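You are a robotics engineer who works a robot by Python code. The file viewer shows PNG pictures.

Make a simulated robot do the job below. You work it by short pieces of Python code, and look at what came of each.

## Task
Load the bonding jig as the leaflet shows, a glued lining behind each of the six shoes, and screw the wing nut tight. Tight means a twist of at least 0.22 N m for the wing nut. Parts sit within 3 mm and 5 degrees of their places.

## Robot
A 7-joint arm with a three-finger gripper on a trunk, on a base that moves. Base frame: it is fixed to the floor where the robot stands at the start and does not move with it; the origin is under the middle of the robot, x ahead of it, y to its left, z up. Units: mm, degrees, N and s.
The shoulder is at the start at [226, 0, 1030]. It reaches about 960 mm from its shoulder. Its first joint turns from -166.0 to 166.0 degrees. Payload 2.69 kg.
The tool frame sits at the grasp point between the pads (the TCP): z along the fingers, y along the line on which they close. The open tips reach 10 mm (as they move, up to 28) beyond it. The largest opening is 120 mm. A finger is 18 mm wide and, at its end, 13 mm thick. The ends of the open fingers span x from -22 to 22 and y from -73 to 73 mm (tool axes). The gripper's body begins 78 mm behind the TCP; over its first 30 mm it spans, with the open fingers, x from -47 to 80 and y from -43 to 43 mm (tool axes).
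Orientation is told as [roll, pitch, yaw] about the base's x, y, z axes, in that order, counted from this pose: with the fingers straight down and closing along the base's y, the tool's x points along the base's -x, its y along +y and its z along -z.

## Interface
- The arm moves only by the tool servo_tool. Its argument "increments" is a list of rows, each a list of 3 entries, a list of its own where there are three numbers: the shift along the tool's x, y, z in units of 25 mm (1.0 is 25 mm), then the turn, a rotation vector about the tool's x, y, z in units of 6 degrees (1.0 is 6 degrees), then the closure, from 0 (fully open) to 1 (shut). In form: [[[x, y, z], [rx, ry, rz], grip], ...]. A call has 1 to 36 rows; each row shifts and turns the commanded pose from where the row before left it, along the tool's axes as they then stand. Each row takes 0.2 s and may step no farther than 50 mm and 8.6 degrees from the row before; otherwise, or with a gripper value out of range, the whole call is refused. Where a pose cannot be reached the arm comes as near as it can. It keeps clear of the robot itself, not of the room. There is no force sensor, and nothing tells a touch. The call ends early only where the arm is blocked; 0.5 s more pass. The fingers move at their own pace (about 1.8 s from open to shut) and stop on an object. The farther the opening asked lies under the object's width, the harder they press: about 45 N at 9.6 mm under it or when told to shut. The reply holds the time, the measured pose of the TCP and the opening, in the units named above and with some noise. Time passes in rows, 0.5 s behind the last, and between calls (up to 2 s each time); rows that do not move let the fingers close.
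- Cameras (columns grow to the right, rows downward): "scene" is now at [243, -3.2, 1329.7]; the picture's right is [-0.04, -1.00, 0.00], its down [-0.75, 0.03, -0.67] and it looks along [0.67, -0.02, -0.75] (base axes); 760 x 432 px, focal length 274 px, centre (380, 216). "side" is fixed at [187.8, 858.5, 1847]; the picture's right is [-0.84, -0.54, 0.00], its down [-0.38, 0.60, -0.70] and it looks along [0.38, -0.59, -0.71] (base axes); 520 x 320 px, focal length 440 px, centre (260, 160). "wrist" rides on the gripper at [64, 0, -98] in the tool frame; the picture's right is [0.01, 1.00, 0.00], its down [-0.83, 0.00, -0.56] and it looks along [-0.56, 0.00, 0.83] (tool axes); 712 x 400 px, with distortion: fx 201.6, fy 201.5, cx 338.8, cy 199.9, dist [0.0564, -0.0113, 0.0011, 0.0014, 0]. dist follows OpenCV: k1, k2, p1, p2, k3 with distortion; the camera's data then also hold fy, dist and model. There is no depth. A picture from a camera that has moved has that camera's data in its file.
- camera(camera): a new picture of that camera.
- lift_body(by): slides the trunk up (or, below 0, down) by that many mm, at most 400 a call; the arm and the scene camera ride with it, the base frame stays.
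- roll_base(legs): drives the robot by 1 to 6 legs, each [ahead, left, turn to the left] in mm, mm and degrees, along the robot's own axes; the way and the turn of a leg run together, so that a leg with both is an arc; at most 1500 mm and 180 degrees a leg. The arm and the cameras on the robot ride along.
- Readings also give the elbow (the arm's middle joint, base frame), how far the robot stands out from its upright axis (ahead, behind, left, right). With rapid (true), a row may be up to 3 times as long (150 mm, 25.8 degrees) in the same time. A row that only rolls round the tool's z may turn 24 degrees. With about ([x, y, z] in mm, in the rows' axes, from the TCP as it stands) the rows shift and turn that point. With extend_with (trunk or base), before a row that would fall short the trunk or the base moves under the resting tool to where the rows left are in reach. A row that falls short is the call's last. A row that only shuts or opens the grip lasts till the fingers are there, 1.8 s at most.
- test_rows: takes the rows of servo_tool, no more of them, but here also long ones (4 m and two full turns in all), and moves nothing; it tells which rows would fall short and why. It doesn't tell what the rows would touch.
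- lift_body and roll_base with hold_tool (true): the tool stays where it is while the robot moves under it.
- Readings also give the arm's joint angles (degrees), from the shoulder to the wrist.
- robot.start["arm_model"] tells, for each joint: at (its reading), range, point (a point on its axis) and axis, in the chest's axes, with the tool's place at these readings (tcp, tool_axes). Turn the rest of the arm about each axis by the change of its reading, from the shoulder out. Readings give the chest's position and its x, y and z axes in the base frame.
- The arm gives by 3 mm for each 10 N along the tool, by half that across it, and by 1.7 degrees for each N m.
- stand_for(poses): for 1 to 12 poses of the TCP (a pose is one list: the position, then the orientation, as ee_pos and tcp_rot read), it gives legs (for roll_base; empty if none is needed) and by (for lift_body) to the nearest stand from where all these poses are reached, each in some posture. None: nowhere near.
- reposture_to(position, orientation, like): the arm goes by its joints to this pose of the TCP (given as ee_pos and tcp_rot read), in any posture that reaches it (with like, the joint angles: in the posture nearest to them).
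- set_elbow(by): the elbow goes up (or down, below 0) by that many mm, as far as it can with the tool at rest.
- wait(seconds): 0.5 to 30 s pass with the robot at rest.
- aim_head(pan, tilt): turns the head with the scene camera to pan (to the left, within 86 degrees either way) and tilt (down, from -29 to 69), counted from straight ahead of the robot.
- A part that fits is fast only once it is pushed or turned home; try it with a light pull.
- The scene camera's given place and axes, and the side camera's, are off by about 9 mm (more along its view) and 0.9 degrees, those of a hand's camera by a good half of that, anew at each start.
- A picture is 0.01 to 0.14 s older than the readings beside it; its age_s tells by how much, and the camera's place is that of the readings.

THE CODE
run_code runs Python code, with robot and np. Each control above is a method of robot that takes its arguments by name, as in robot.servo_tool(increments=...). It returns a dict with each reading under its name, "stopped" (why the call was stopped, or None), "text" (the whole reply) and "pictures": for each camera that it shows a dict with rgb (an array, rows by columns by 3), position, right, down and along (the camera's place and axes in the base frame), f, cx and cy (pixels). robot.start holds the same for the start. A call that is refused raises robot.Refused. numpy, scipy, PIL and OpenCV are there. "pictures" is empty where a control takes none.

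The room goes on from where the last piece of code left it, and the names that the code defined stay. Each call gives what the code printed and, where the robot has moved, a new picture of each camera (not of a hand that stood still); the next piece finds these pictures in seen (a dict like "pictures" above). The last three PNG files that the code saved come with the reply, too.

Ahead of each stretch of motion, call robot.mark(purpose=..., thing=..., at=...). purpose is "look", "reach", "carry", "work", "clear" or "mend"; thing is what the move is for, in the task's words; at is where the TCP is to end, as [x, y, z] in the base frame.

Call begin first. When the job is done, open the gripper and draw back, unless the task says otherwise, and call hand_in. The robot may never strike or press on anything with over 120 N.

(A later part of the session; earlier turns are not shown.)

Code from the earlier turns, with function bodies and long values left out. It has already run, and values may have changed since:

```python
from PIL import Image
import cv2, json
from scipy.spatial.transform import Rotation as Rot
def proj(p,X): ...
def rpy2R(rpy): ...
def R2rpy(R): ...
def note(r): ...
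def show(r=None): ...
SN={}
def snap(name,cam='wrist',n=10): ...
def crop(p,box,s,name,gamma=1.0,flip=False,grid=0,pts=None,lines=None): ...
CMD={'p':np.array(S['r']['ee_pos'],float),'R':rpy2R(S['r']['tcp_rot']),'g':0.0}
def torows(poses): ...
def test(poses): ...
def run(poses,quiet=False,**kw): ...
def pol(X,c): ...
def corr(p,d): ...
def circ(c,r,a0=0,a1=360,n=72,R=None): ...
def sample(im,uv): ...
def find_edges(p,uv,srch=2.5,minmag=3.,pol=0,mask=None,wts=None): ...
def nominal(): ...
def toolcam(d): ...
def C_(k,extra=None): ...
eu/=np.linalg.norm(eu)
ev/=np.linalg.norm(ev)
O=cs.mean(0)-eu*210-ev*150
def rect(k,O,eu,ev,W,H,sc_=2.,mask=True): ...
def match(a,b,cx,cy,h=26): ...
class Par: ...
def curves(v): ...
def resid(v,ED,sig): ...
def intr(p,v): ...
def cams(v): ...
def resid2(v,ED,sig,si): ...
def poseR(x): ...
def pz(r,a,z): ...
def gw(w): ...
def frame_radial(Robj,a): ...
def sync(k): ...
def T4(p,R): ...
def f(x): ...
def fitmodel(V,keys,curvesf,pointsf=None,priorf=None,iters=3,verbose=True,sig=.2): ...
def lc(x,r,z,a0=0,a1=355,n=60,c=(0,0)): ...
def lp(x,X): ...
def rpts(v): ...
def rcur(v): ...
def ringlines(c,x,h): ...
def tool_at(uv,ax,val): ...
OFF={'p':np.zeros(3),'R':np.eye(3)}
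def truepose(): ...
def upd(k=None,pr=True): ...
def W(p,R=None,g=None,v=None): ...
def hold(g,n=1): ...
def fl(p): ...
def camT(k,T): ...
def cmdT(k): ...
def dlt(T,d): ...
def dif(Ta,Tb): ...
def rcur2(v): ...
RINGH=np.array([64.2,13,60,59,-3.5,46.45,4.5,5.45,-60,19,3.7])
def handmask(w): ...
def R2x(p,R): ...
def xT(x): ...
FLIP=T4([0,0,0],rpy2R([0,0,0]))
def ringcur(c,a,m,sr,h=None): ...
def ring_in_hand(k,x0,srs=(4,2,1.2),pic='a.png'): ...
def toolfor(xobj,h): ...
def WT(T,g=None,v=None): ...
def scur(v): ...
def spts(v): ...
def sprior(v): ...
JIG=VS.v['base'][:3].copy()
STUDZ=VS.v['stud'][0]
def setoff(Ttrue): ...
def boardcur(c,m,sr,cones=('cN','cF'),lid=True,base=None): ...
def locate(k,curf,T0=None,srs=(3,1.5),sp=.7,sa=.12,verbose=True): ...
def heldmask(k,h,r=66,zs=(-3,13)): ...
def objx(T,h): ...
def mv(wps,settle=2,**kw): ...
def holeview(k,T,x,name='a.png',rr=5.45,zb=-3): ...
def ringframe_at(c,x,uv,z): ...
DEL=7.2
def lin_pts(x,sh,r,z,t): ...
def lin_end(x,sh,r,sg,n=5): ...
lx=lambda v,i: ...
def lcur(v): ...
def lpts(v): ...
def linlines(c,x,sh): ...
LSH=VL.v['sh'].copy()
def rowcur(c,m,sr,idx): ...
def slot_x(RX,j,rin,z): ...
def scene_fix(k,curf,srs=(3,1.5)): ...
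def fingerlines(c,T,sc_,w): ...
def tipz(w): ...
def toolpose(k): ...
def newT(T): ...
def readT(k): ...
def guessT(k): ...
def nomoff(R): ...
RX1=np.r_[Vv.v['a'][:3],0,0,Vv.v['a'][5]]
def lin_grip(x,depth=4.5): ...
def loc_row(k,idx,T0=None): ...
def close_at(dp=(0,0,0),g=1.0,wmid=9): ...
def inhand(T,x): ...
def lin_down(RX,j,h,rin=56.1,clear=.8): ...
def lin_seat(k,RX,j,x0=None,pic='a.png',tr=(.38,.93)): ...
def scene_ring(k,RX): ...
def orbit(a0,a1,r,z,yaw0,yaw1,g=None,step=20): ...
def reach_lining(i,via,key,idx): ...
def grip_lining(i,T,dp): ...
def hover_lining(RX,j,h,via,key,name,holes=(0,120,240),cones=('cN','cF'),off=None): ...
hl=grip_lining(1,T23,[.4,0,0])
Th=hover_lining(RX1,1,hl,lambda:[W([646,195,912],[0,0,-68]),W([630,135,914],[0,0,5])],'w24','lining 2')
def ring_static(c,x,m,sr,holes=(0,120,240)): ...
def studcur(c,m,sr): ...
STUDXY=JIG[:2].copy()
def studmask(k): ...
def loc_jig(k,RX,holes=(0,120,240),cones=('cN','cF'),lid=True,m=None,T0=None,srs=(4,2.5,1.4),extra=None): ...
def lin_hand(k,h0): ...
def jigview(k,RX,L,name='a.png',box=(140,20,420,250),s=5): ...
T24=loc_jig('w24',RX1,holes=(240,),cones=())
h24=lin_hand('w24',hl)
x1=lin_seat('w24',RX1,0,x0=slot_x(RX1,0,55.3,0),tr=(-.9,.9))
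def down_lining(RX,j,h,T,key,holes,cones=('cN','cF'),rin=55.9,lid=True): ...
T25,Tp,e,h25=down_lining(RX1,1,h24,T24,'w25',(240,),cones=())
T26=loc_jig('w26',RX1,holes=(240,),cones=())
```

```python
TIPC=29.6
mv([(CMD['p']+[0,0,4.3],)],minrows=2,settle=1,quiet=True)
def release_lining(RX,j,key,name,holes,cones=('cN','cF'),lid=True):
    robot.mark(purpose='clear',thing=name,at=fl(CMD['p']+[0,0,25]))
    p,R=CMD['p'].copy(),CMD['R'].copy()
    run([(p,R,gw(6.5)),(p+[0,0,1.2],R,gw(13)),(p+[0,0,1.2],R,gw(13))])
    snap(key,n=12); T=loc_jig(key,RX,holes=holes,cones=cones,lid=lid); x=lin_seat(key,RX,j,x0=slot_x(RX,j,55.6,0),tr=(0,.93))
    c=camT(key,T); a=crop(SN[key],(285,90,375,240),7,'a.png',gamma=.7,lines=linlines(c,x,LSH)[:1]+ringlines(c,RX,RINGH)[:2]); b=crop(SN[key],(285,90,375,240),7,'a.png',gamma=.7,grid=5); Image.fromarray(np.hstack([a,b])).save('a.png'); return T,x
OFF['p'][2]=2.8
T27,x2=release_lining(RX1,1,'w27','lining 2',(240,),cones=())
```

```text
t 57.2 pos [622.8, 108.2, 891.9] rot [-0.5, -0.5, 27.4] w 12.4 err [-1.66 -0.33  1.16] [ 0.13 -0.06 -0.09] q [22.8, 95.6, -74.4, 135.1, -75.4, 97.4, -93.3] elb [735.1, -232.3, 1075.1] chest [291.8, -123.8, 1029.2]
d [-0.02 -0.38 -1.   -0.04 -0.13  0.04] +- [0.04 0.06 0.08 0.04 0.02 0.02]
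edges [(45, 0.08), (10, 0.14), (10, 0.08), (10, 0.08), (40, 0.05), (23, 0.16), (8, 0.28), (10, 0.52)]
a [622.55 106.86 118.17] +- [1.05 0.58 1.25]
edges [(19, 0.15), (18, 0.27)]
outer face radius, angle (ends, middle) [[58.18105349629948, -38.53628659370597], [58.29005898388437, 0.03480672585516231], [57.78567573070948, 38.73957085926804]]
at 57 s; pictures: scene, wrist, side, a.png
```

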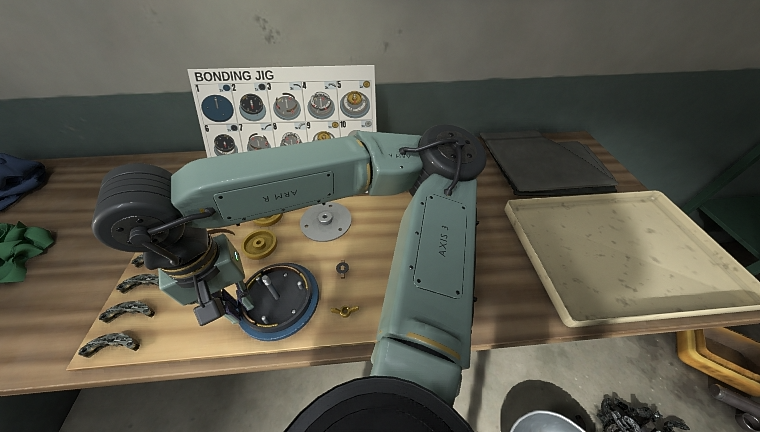

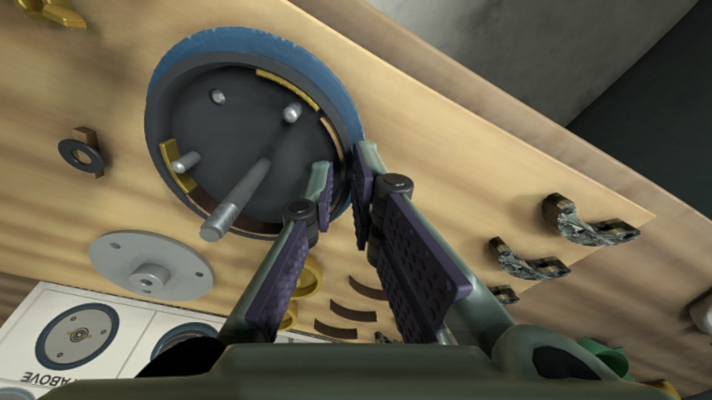

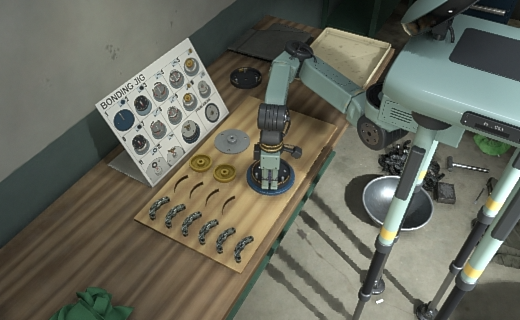

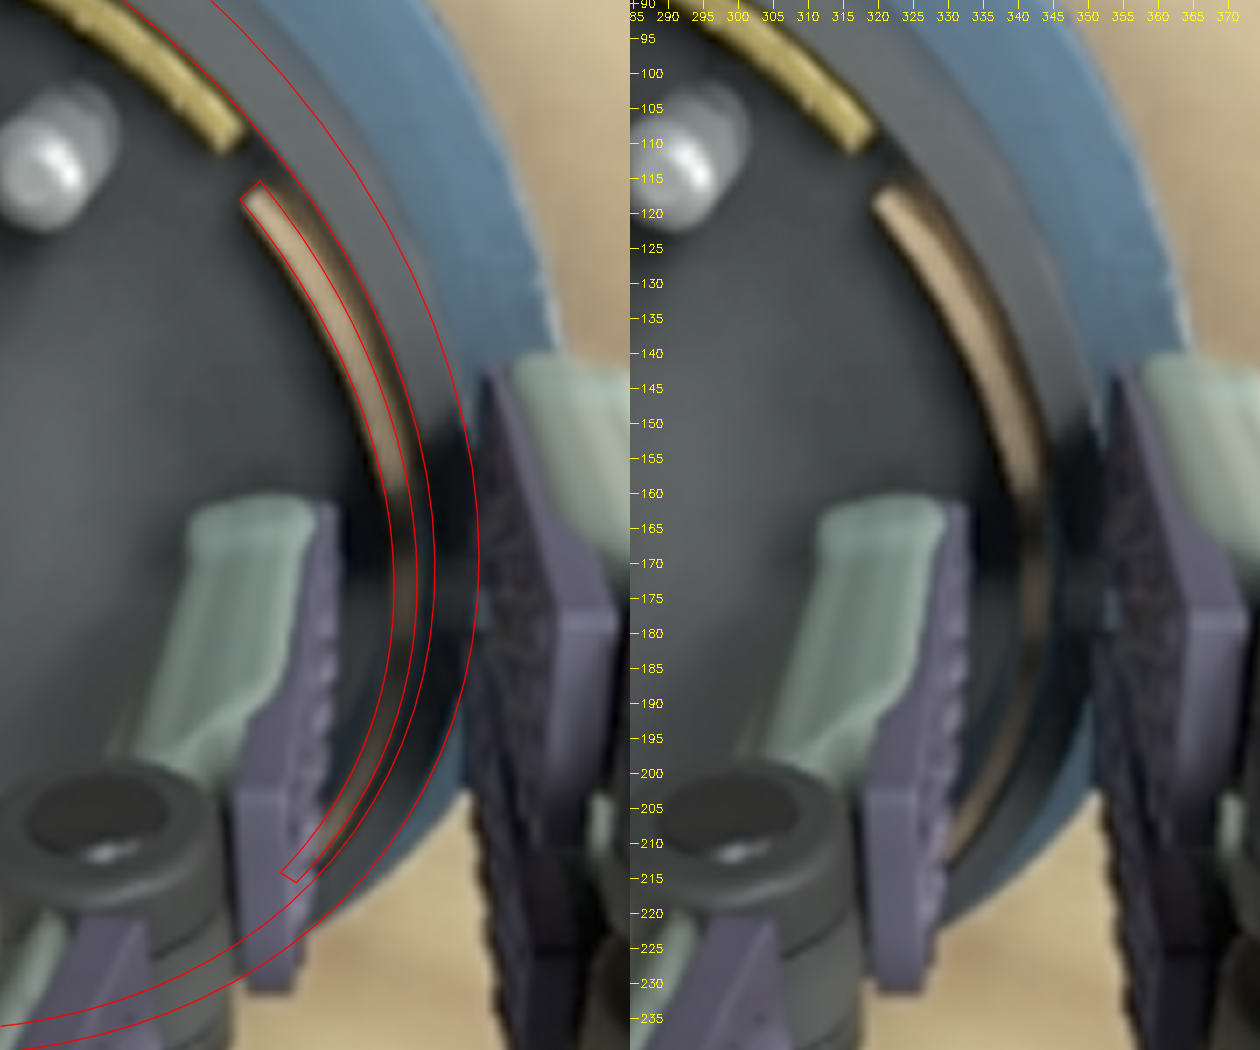

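```python
def lin_grip(x,depth=4.3): return T4(lp(x,[.8,-.3,LSH[1]-3.8+27.1]),rpy2R([0,0,x[5]-90]))
def lin_down(RX,j,h,rin=56.1,clear=.3):
    zb=13+clear+TIPC+h[2]
    return toolfor(slot_x(RX,j,rin-.5,13),h),toolfor(slot_x(RX,j,rin,zb),h),zb
p0=CMD['p'].copy()
Tg,T28,e=reach_lining(2,lambda:[(p0+[0,2,20],None,gw(15),16),W([640,150,914],[0,0,-10])],'w28',[4,5])
```

```text
t 61.7 pos [706.9, 219.1, 866.5] rot [-0.2, -0.1, -86.6] w 14.1 err [-0.68 -1.04 -0.72] [-0.08  0.44  0.19] q [8.4, 107.2, -91.2, 109.7, -74.1, 83.3, 6.8] elb [739.4, -140.7, 1134.9] chest [291.8, -123.8, 1029.2]
d [ 0.14 -0.29 -0.52  0.2  -0.08 -0.07] +- [0.12 0.14 0.23 0.04 0.05 0.05]
edges [(0, None), (0, None), (0, None), (12, 0.14), (8, 0.07), (0, None), (22, 0.05), (22, 0.03), (5, 0.37), (22, 0.08), (22, 0.09), (5, 0.15)]
err [ 0.16 -0.32 -0.61  0.07  0.13  0.11] T-cmd [-0.44  0.28  2.19  0.1   0.38  0.01]
at 62 s; pictures: scene, wrist, side, a.png
```

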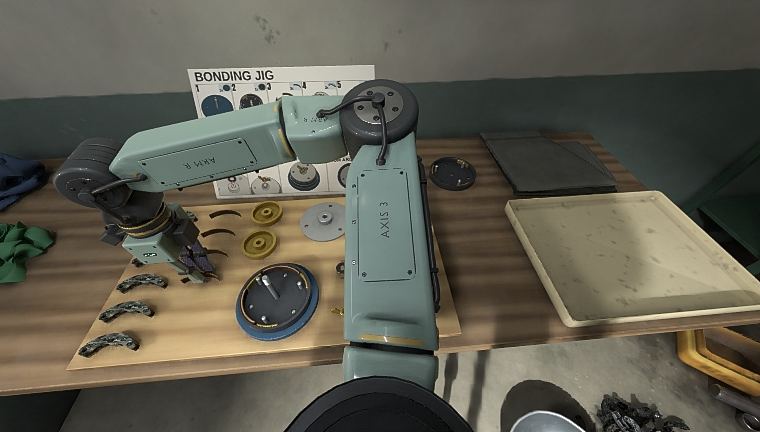

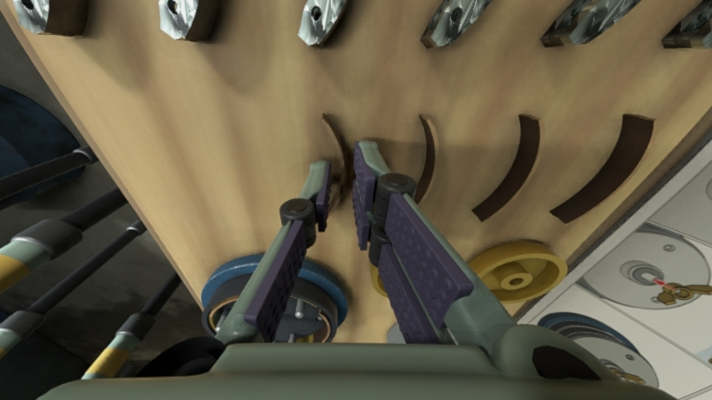

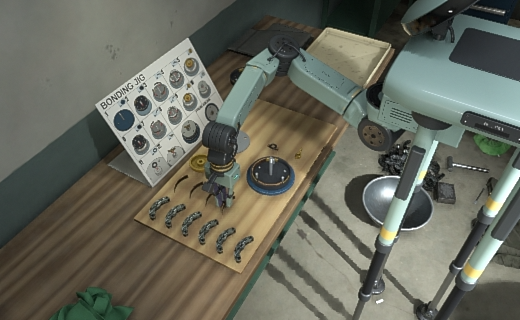

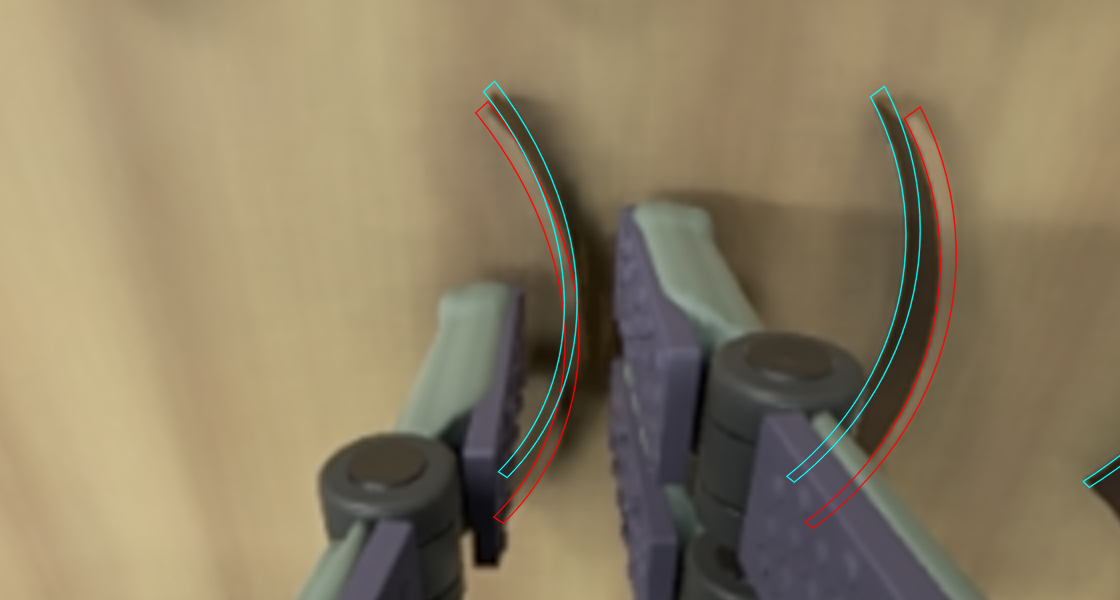

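```python
hl=grip_lining(2,T28,[-.1,0,.4])
Th=hover_lining(RX1,2,hl,lambda:[W([712,190,912],[0,0,-93]),W([720,70,914],[0,0,-128]),W([700,8,914],[0,0,-160]),W([655,-8,914],[0,0,-190])],'w29','lining 3')
T29=loc_jig('w29',RX1,holes=(0,),cones=('cN',),lid=False); print('err',dif(T29,Th),'T-cmd',dif(T29,cmdT('w29')))
h29=lin_hand('w29',hl)
jigview('w29',RX1,lambda c:linlines(c,objx(T29,h29),LSH)+linlines(c,x1,LSH)[:1]+linlines(c,x2,LSH)[:1])
```

```text
t 63.7 pos [706.4, 219.2, 867.5] rot [-0.2, -0.1, -86.6] w 2.8 err [-1.08 -0.94 -0.12] [-0.08  0.44  0.19] q [8.4, 107.3, -91.1, 109.7, -74.0, 83.4, 6.8] elb [734.8, -139.5, 1137.8] chest [291.8, -123.7, 1029.2]
in hand [  0.02  -1.2  -37.2    0.     0.    90.5 ]
[618.73   9.51 903.86] [  0.     0.   147.32]
20 rows: every row is in reach
t 68.2 pos [617.7, 10.3, 900.5] rot [-0.1, 0.3, 147.4] w 2.8 err [-2.1  -1.7  -0.46] [-0.05 -0.06 -0.02] q [47.4, 109.3, -72.1, 145.0, -64.8, 84.1, 132.0] elb [644.0, -347.1, 1155.3] chest [292.4, -124.4, 1029.1]
d [ 0.26  0.77 -0.44 -0.04 -0.24  0.08] +- [0.05 0.07 0.09 0.04 0.03 0.02]
edges [(6, 0.08), (2, 0.06), (9, 0.03), (38, 0.11), (17, 0.12), (5, 0.26), (9, 0.23)]
err [-0.16  0.46 -0.53 -0.13 -0.34  0.1 ] T-cmd [-1.23 -2.03  2.37 -0.1  -0.09  0.  ]
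a [  0.05  -1.18 -37.22  -1.42  -0.61  91.59] +- [0.3  0.17 0.3  0.74 0.93 0.54]
edges [(10, 0.09), (11, 0.25)]
at 68 s; pictures: scene, wrist, side, a.png
```

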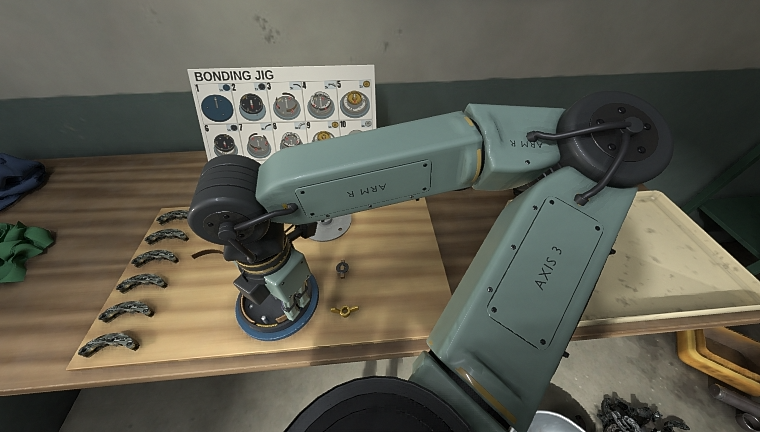

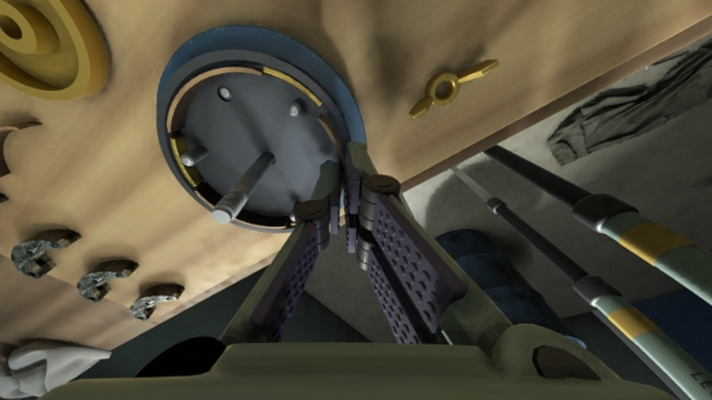

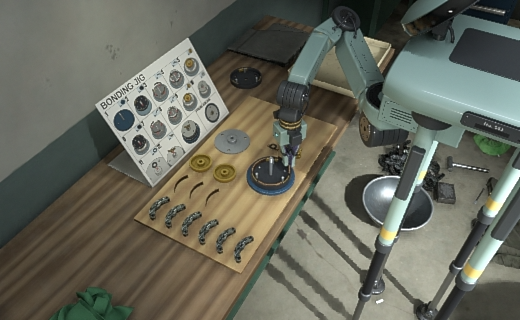

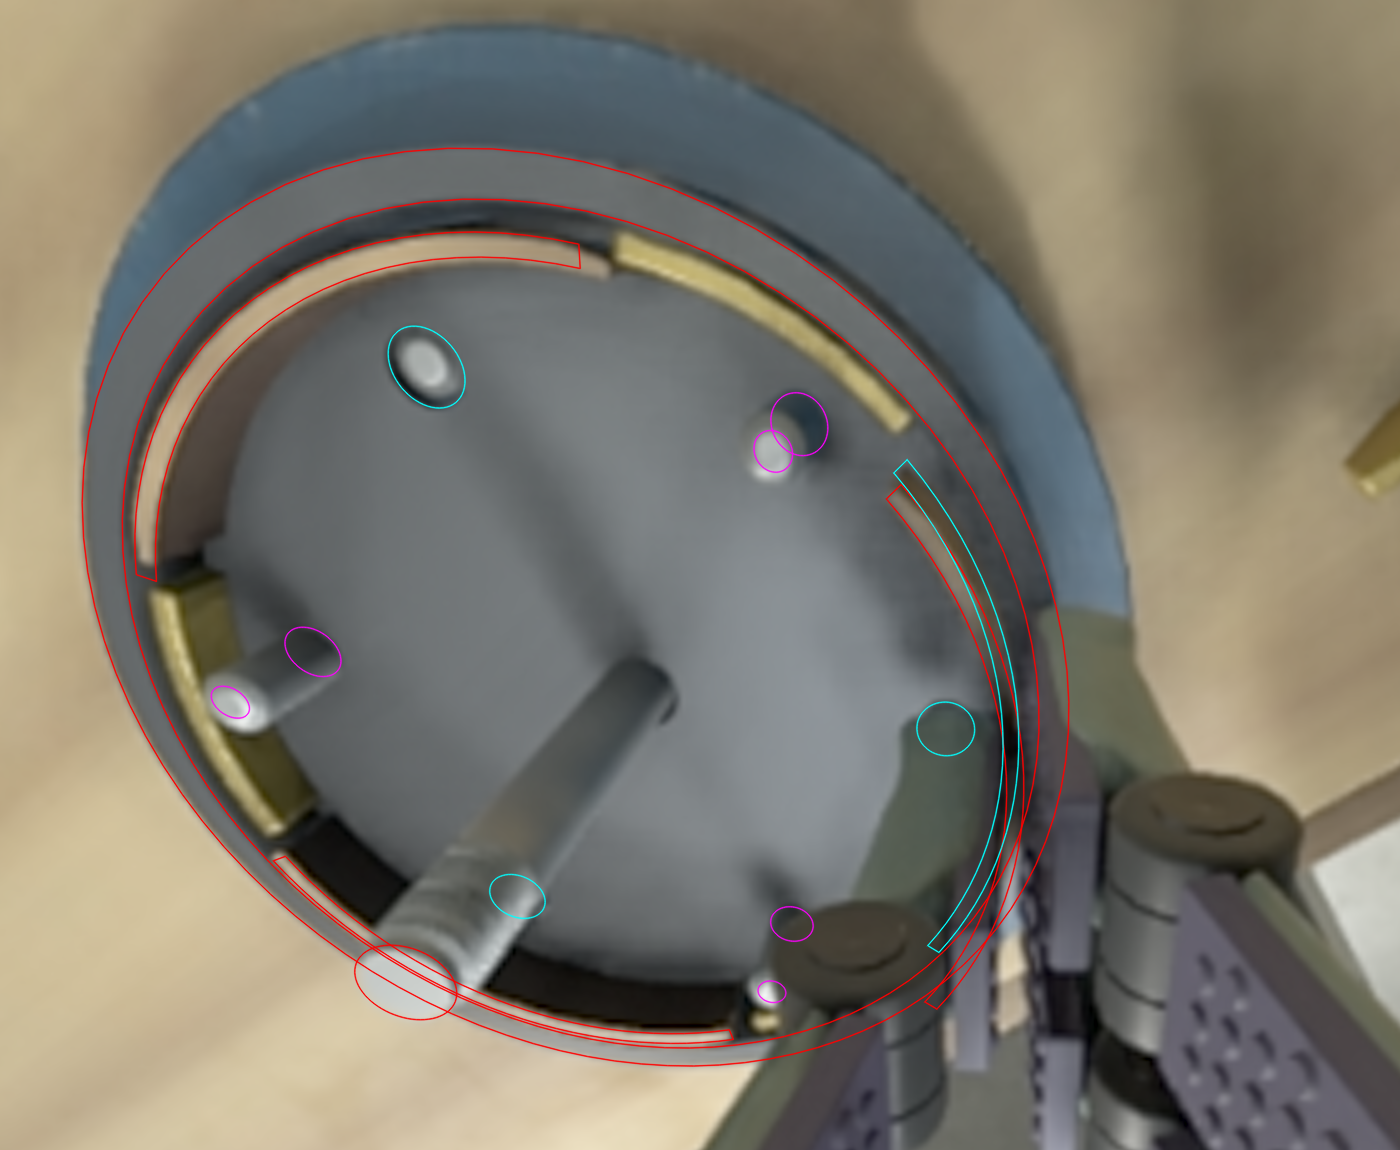

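```python
def lin_hand(k,h0):
    c=camT(k,FLIP); m=handmask(SN[k]['width']); Vh=Par(a=h0); t=np.linspace(.38,.93,16)
    def cur(v): return [(c,lin_pts(v['a'],LSH,0,LSH[1],t),dict(mask=m,srch=sr,wts=[-.9,0,.4],minmag=3)),(c,lin_pts(v['a'],LSH,LSH[3],0,t[4:]),dict(mask=m,srch=sr,wts=[.7,0,-.6],minmag=2))]
    for sr in (2.5,1.3): fitmodel(Vh,['a'],cur,None,lambda v:(v['a']-h0)/[.3,.2,.3,.3,.3,1.5],iters=2,verbose=sr<2)
    return Vh.v['a']
h29=lin_hand('w29',hl)
T30,Tp,e,h30=down_lining(RX1,2,h29,T29,'w30',(0,),cones=('cN',),lid=False,rin=56.0)
```

```text
a [  0.04  -1.23 -37.24  -1.13  -0.22  91.3 ] +- [0.3  0.14 0.3  0.39 0.4  0.43]
edges [(12, 0.07), (12, 0.1)]
t 69.7 pos [618.6, 11.6, 889.6] rot [1.2, 0.2, 146.8] w 2.8 err [-1.21  0.07 -0.6 ] [-0.15 -0.04  0.27] q [46.4, 109.5, -74.6, 144.9, -65.7, 83.6, 132.9] elb [649.5, -345.9, 1158.9] chest [292.3, -124.4, 1029.1]
d [ 0.14 -0.09  0.43 -0.01 -0.01  0.06] +- [0.08 0.06 0.08 0.04 0.06 0.06]
edges [(3, 0.24), (0, None), (0, None), (37, 0.08), (18, 0.06), (6, 0.26), (10, 0.24)]
err [ 0.35  0.11  0.64 -0.07  0.11  0.19]
a [  0.04  -1.27 -37.24  -1.11  -0.22  91.16] +- [0.29 0.12 0.3  0.29 0.3  0.4 ]
edges [(16, 0.04), (0, None)]
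outer face [[57.62254932414936, -38.67038312482464], [57.95398091967385, 0.21002415431485133], [57.82016759191167, 39.022454164405076]] above floor 6.296679031593726 tilt [-0.08  0.12]
at 70 s; pictures: scene, wrist, side, a.png
```

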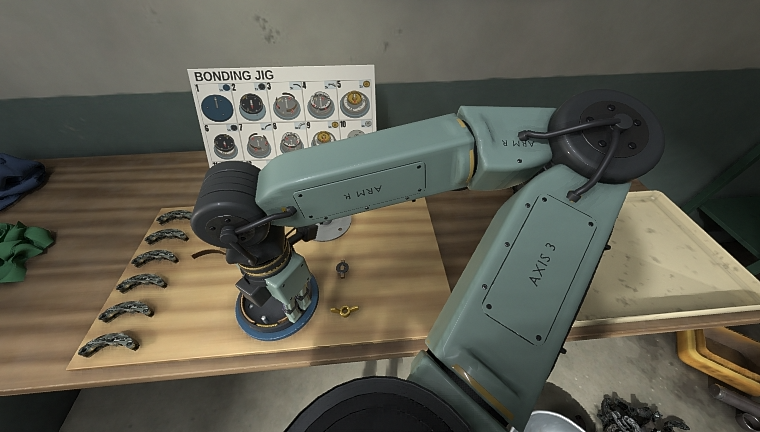

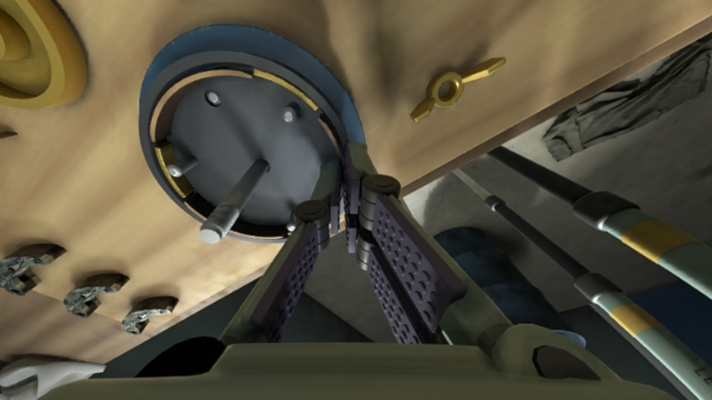

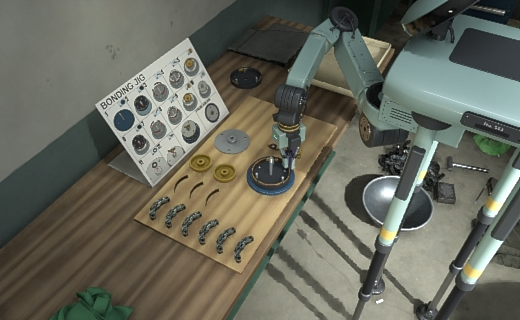

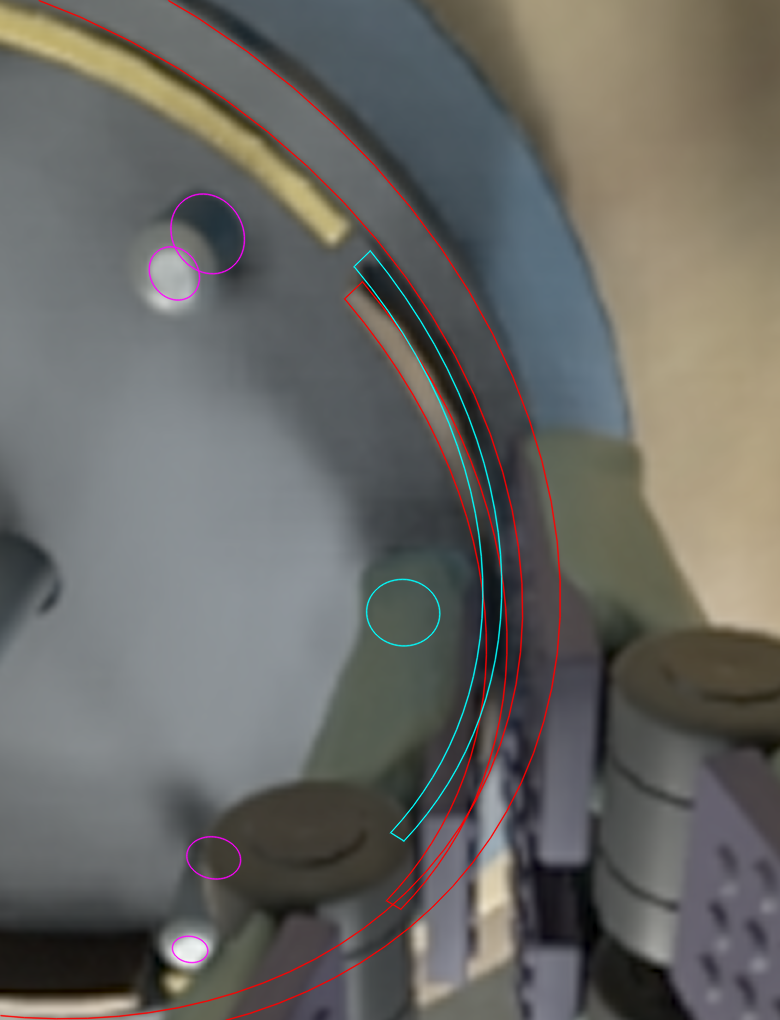

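```python
def release_lining(RX,j,key,name,holes,cones=('cN','cF'),lid=True,dp=(0,0,0)):
    p,R=CMD['p']+np.array(dp,float),CMD['R'].copy(); g=CMD['g']
    robot.mark(purpose='clear',thing=name,at=fl(p+[0,0,25]))
    run(([(p,R,g)]*2 if np.any(dp) else [])+[(p,R,gw(6.5)),(p+[0,0,1.2],R,gw(13)),(p+[0,0,1.2],R,gw(13))])
    snap(key,n=12); T=loc_jig(key,RX,holes=holes,cones=cones,lid=lid); x=lin_seat(key,RX,j,x0=slot_x(RX,j,55.6,0),tr=(0,.93))
    c=camT(key,T); a=crop(SN[key],(285,90,375,240),7,'a.png',gamma=.7,lines=linlines(c,x,LSH)[:1]+ringlines(c,RX,RINGH)[:2]); b=crop(SN[key],(285,90,375,240),7,'a.png',gamma=.7,grid=5); Image.fromarray(np.hstack([a,b])).save('a.png'); return T,x
T31,x3=release_lining(RX1,2,'w31','lining 3',(0,),cones=('cN',),lid=False,dp=pz(.25,-122,-.6))
crop(SN['w31'],(130,45,280,170),9,'b.png',gamma=.65,grid=5);
```

```text
t 70.8 pos [618.7, 11.9, 889.5] rot [1.2, 0.1, 146.8] w 13.4 err [-0.98  0.58 -1.3 ] [-0.09  0.04  0.27] q [46.4, 109.5, -74.7, 144.8, -65.8, 83.5, 132.9] elb [650.5, -346.9, 1159.1] chest [292.4, -124.3, 1029.1]
d [ 0.09 -0.1  -0.24  0.09 -0.06 -0.03] +- [0.07 0.05 0.07 0.03 0.06 0.05]
edges [(3, 0.31), (0, None), (0, None), (37, 0.08), (21, 0.04), (10, 0.25), (10, 0.15)]
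a [619.24  10.   237.5 ] +- [0.99 0.62 1.21]
edges [(9, 0.06), (20, 0.12)]
outer face radius, angle (ends, middle) [[57.37516728416607, -38.807235559840706], [57.91343011490194, 0.1720078641269538], [58.003700093742246, 38.93483104121401]]
at 71 s; pictures: scene, wrist, side, a.png, b.png
```

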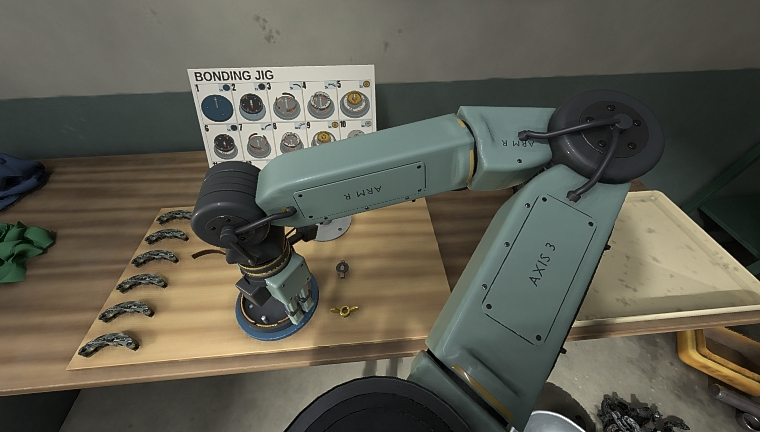

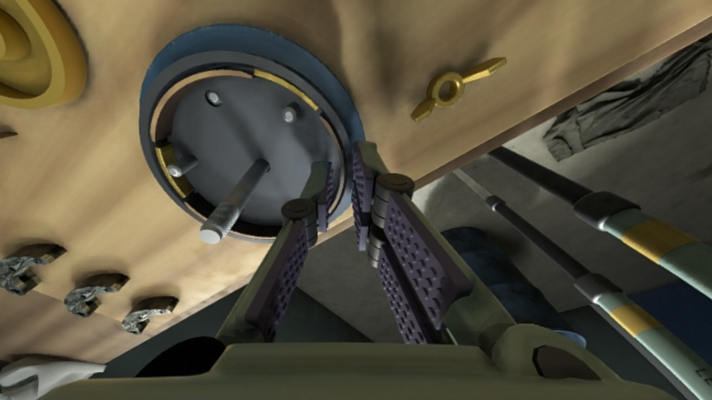

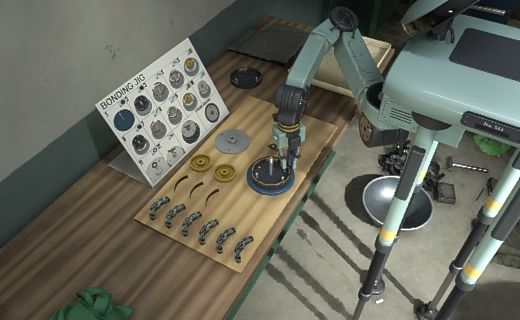

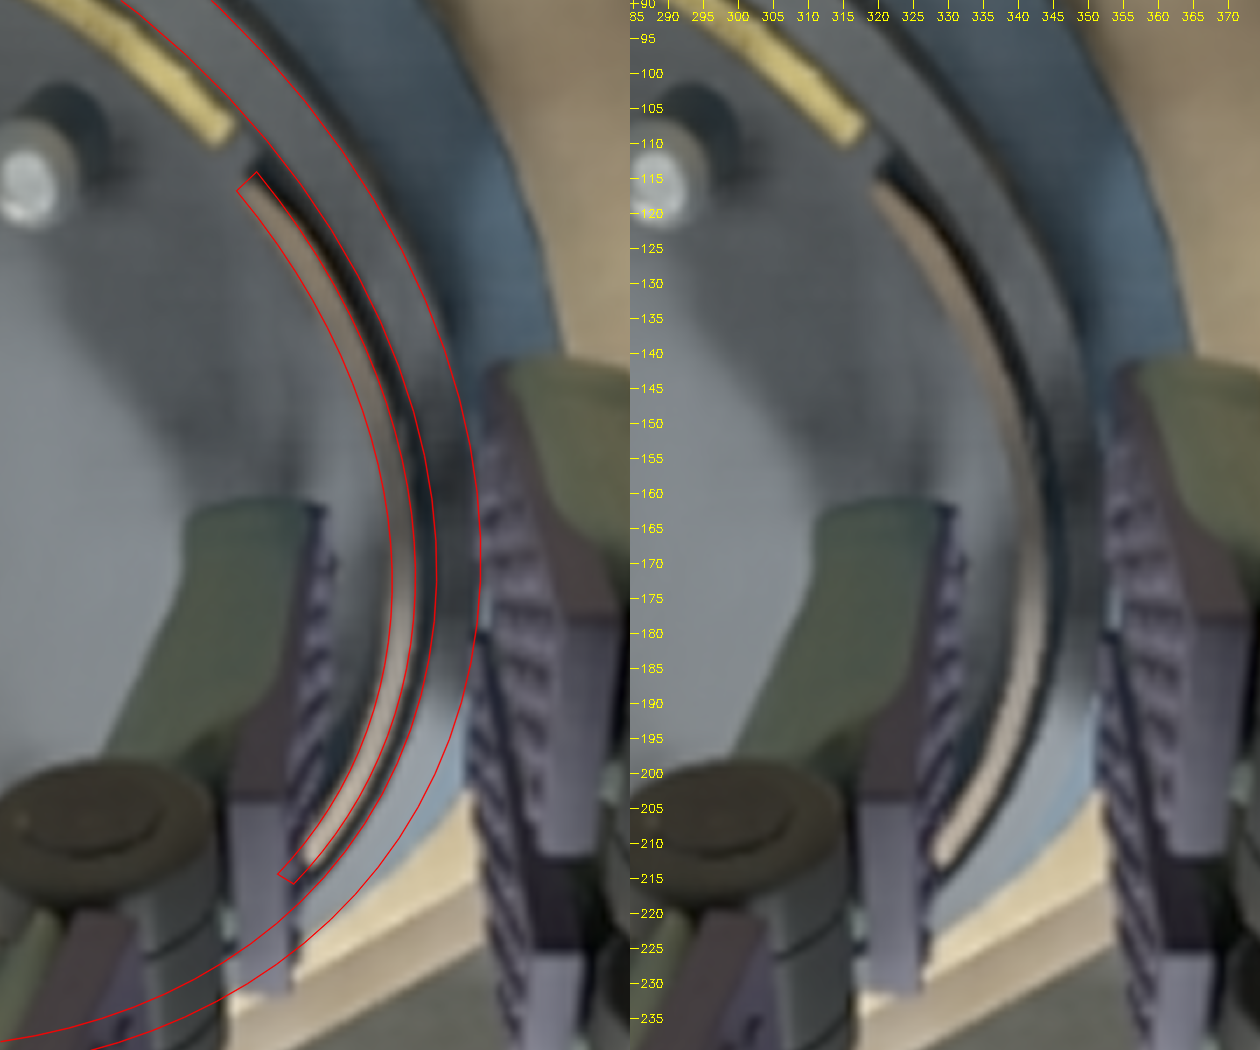

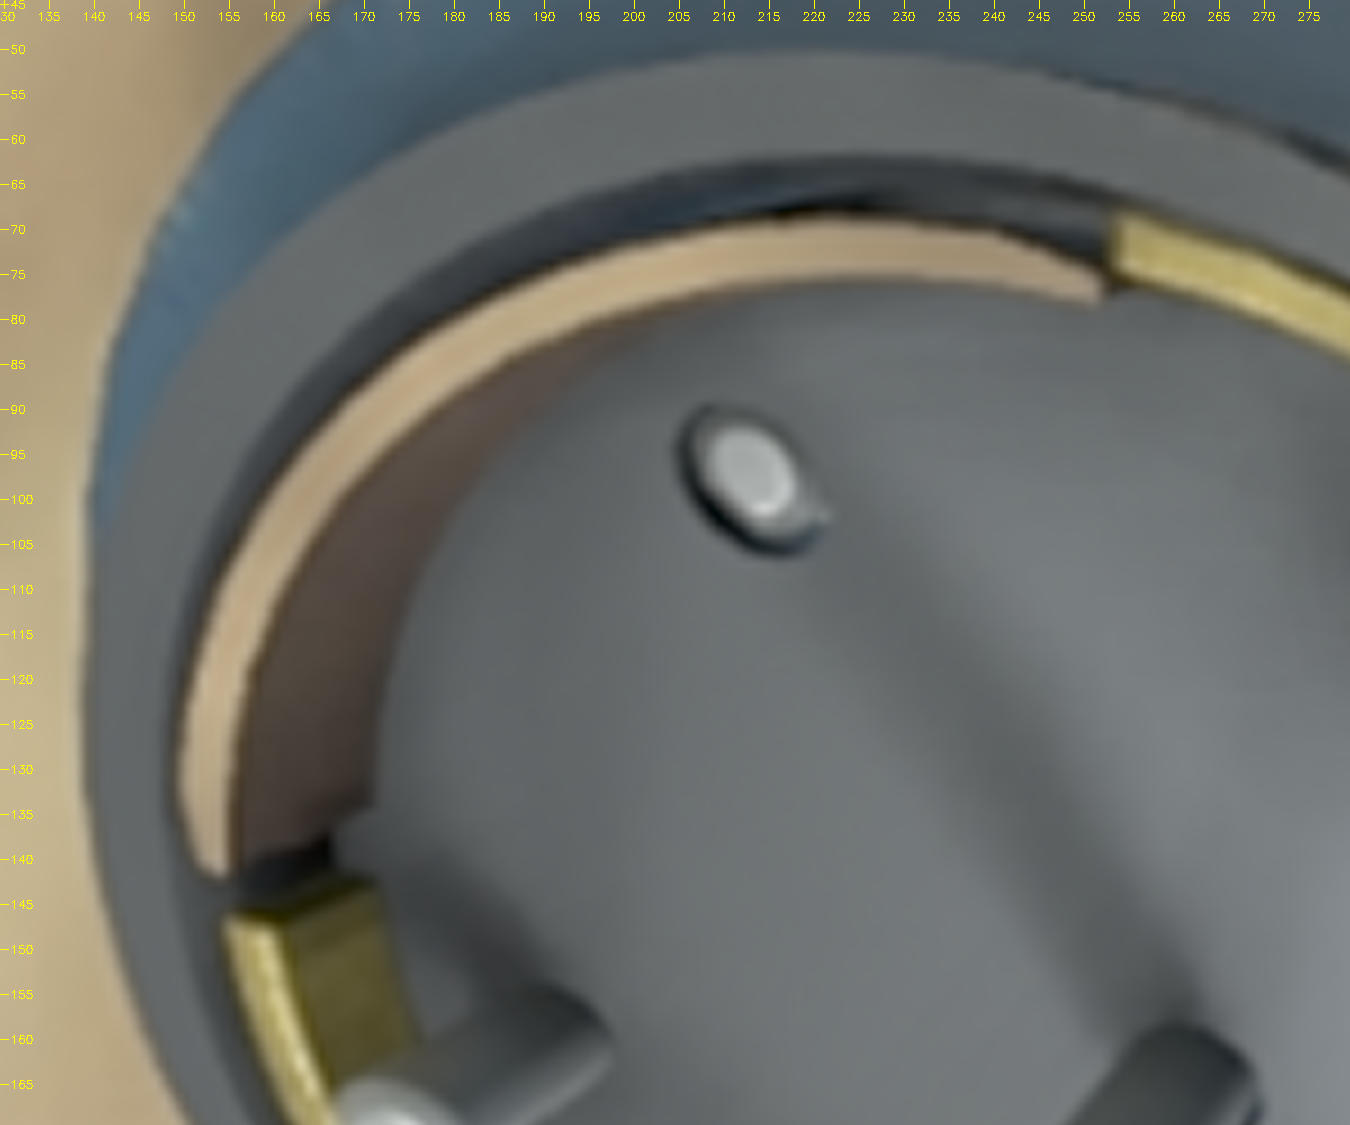

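```python
c=camT('w31',T31)
print('lining1 ends',ringframe_at(c,RX1,[(252,78.5),(154.8,142)],14).tolist(),ringframe_at(c,RX1,[(170.8,134)],0).tolist(),'stops',ringframe_at(c,RX1,[(253.3,75),(160,146.5)],10).tolist(),ringframe_at(c,RX1,[(171.3,142.7)],0).tolist())
print('mid',ringframe_at(c,RX1,[(225,75.3),(225,69),(179,88.5),(175,84.3),(156,125),(150.2,124)],14).tolist())
im,mk=rect('w2',O+eu*85+ev*130,eu,ev,165,75,sc_=9.); LP={'f32':im,'rgb':im}
crop(LP,(0,0,1485,675),1,'a.png',gamma=.75,grid=50)
im,mk=rect('w2',O+eu*250+ev*130,eu,ev,165,75,sc_=9.); LP2={'f32':im,'rgb':im}
crop(LP2,(0,0,1485,675),1,'b.png',gamma=.75,grid=50);
```

```text
lining1 ends [[54.43237993598158, -34.879717799629994], [56.02657195990671, 44.456779812023214]] [[56.15283403826966, 43.79583519260459]] stops [[55.646221215203894, -34.308627585570584], [56.37599677864865, 48.93741923497591]] [[56.39144791601968, 49.89500600319332]]
mid [[54.51999449347068, -21.296339206312343], [57.07114041151781, -22.248208379110775], [55.22300037018876, 5.341037733256706], [57.328061334954135, 5.441149961791153], [55.68438496382069, 33.306639338499274], [58.26395674839496, 34.38372436032683]]
at 71 s; pictures: a.png, b.png
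```

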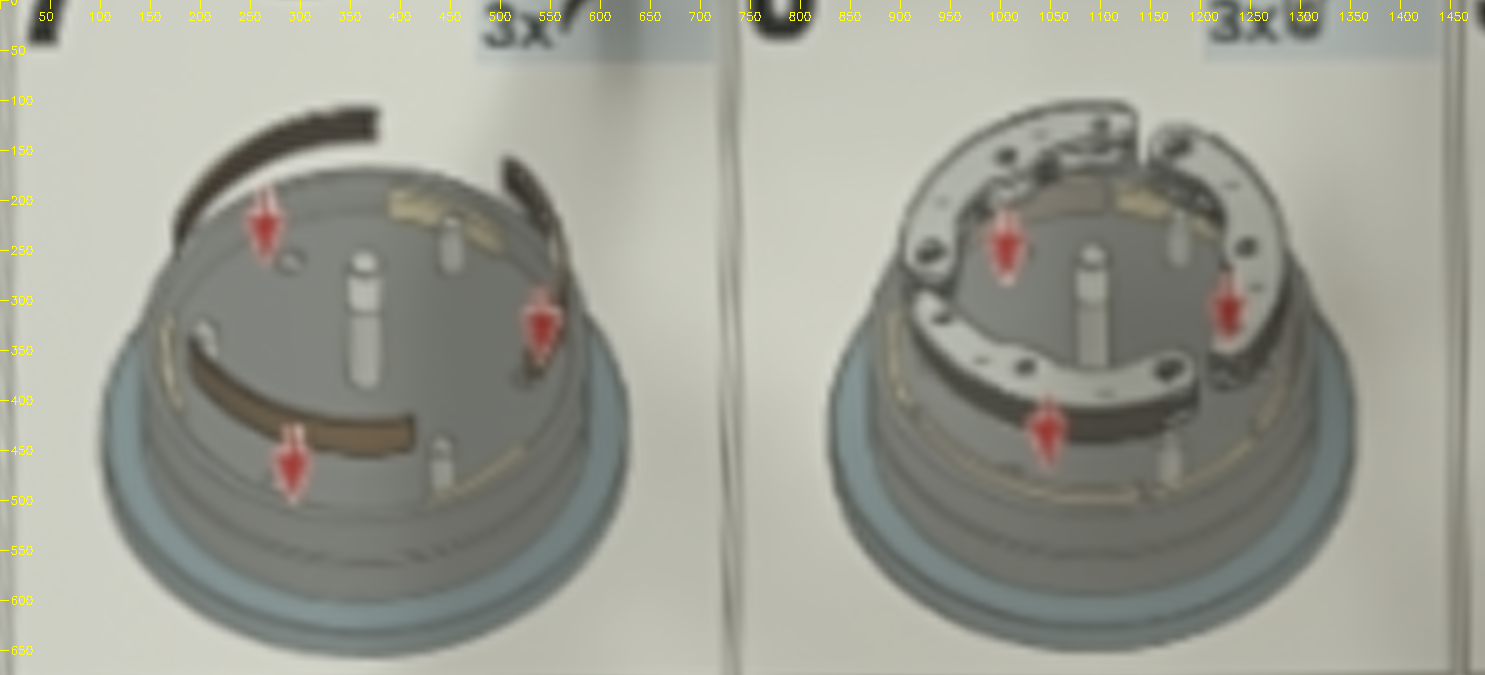

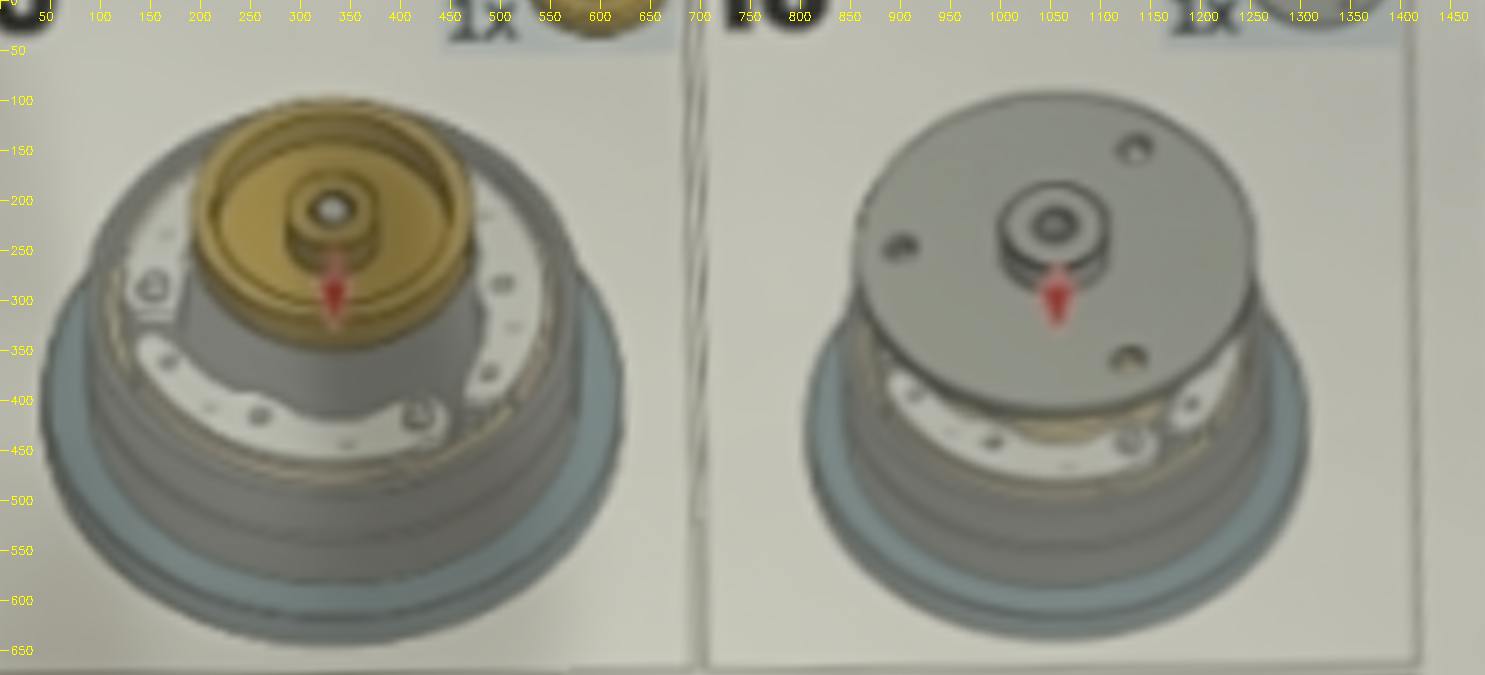

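```python
a0=RX1[5]+DEL-1.5
def radT(RX,r,a,z): return T4(RX[:3]+pz(r,a,z),rpy2R([0,0,a-90]))
Tq=radT(RX1,62,a0,35.0)
robot.mark(purpose='mend',thing='lining 1, slid back to the middle of its gap',at=fl(Tq[:3,3]))
p0=CMD['p'].copy(); OFF['p']=np.array([-1.8,.3,2.5]); OFF['R']=Rot.from_rotvec(np.radians([.05,.3,0])).as_matrix()
mv([(p0+[0,0,18],None,gw(15),14)]+orbit(-105,-20,62,913,-195,-110,gw(22))+[W(Tq[:3,3]+[0,0,22],Tq[:3,:3],gw(22)),WT(Tq,gw(22),8)],v=34,w=8.3)
snap('w32',n=12); T32=loc_jig('w32',RX1,holes=(120,)); print('err',dif(T32,Tq)); setoff(T32)
x=lin_seat('w32',RX1,0,x0=np.r_[RX1[:3]+pz(55.2,a0-.9,0),0,0,a0-1.8],tr=(-.3,.8))
jigview('w32',RX1,lambda c:linlines(c,x,LSH)[:1],box=(240,70,390,240),s=6)
```

```text
t 75.6 pos [710.7, 52.5, 881.1] rot [0.2, 0.0, -93.8] w 21.5 err [-1.73 -0.48 -1.05] [ 0.04  0.1  -0.12] q [36.3, 96.7, -78.2, 128.9, -77.6, 94.8, 7.7] elb [700.6, -307.0, 1080.7] chest [291.1, -124.1, 1030.3]
d [-0.04  0.2  -0.22 -0.11 -0.07 -0.07] +- [0.03 0.02 0.02 0.02 0.01 0.01]
edges [(14, 0.09), (10, 0.06), (14, 0.22), (6, 0.14), (3, 0.03), (3, 0.24), (28, 0.05), (10, 0.08), (10, 0.06), (0, None), (41, 0.13), (22, 0.13), (10, 0.04), (9, 0.27)]
err [ 0.28  0.45 -0.35 -0.17 -0.13 -0.21]
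a [703.59  53.22  -5.74] +- [0.12 1.19 1.23]
edges [(16, 0.17), (17, 0.16)]
outer face radius, angle (ends, middle) [[56.19008780940201, -41.75113951194379], [57.18467806613047, -2.0951952752670593], [58.05184965682504, 36.896740890762544]]
at 76 s; pictures: scene, wrist, side, a.png
```

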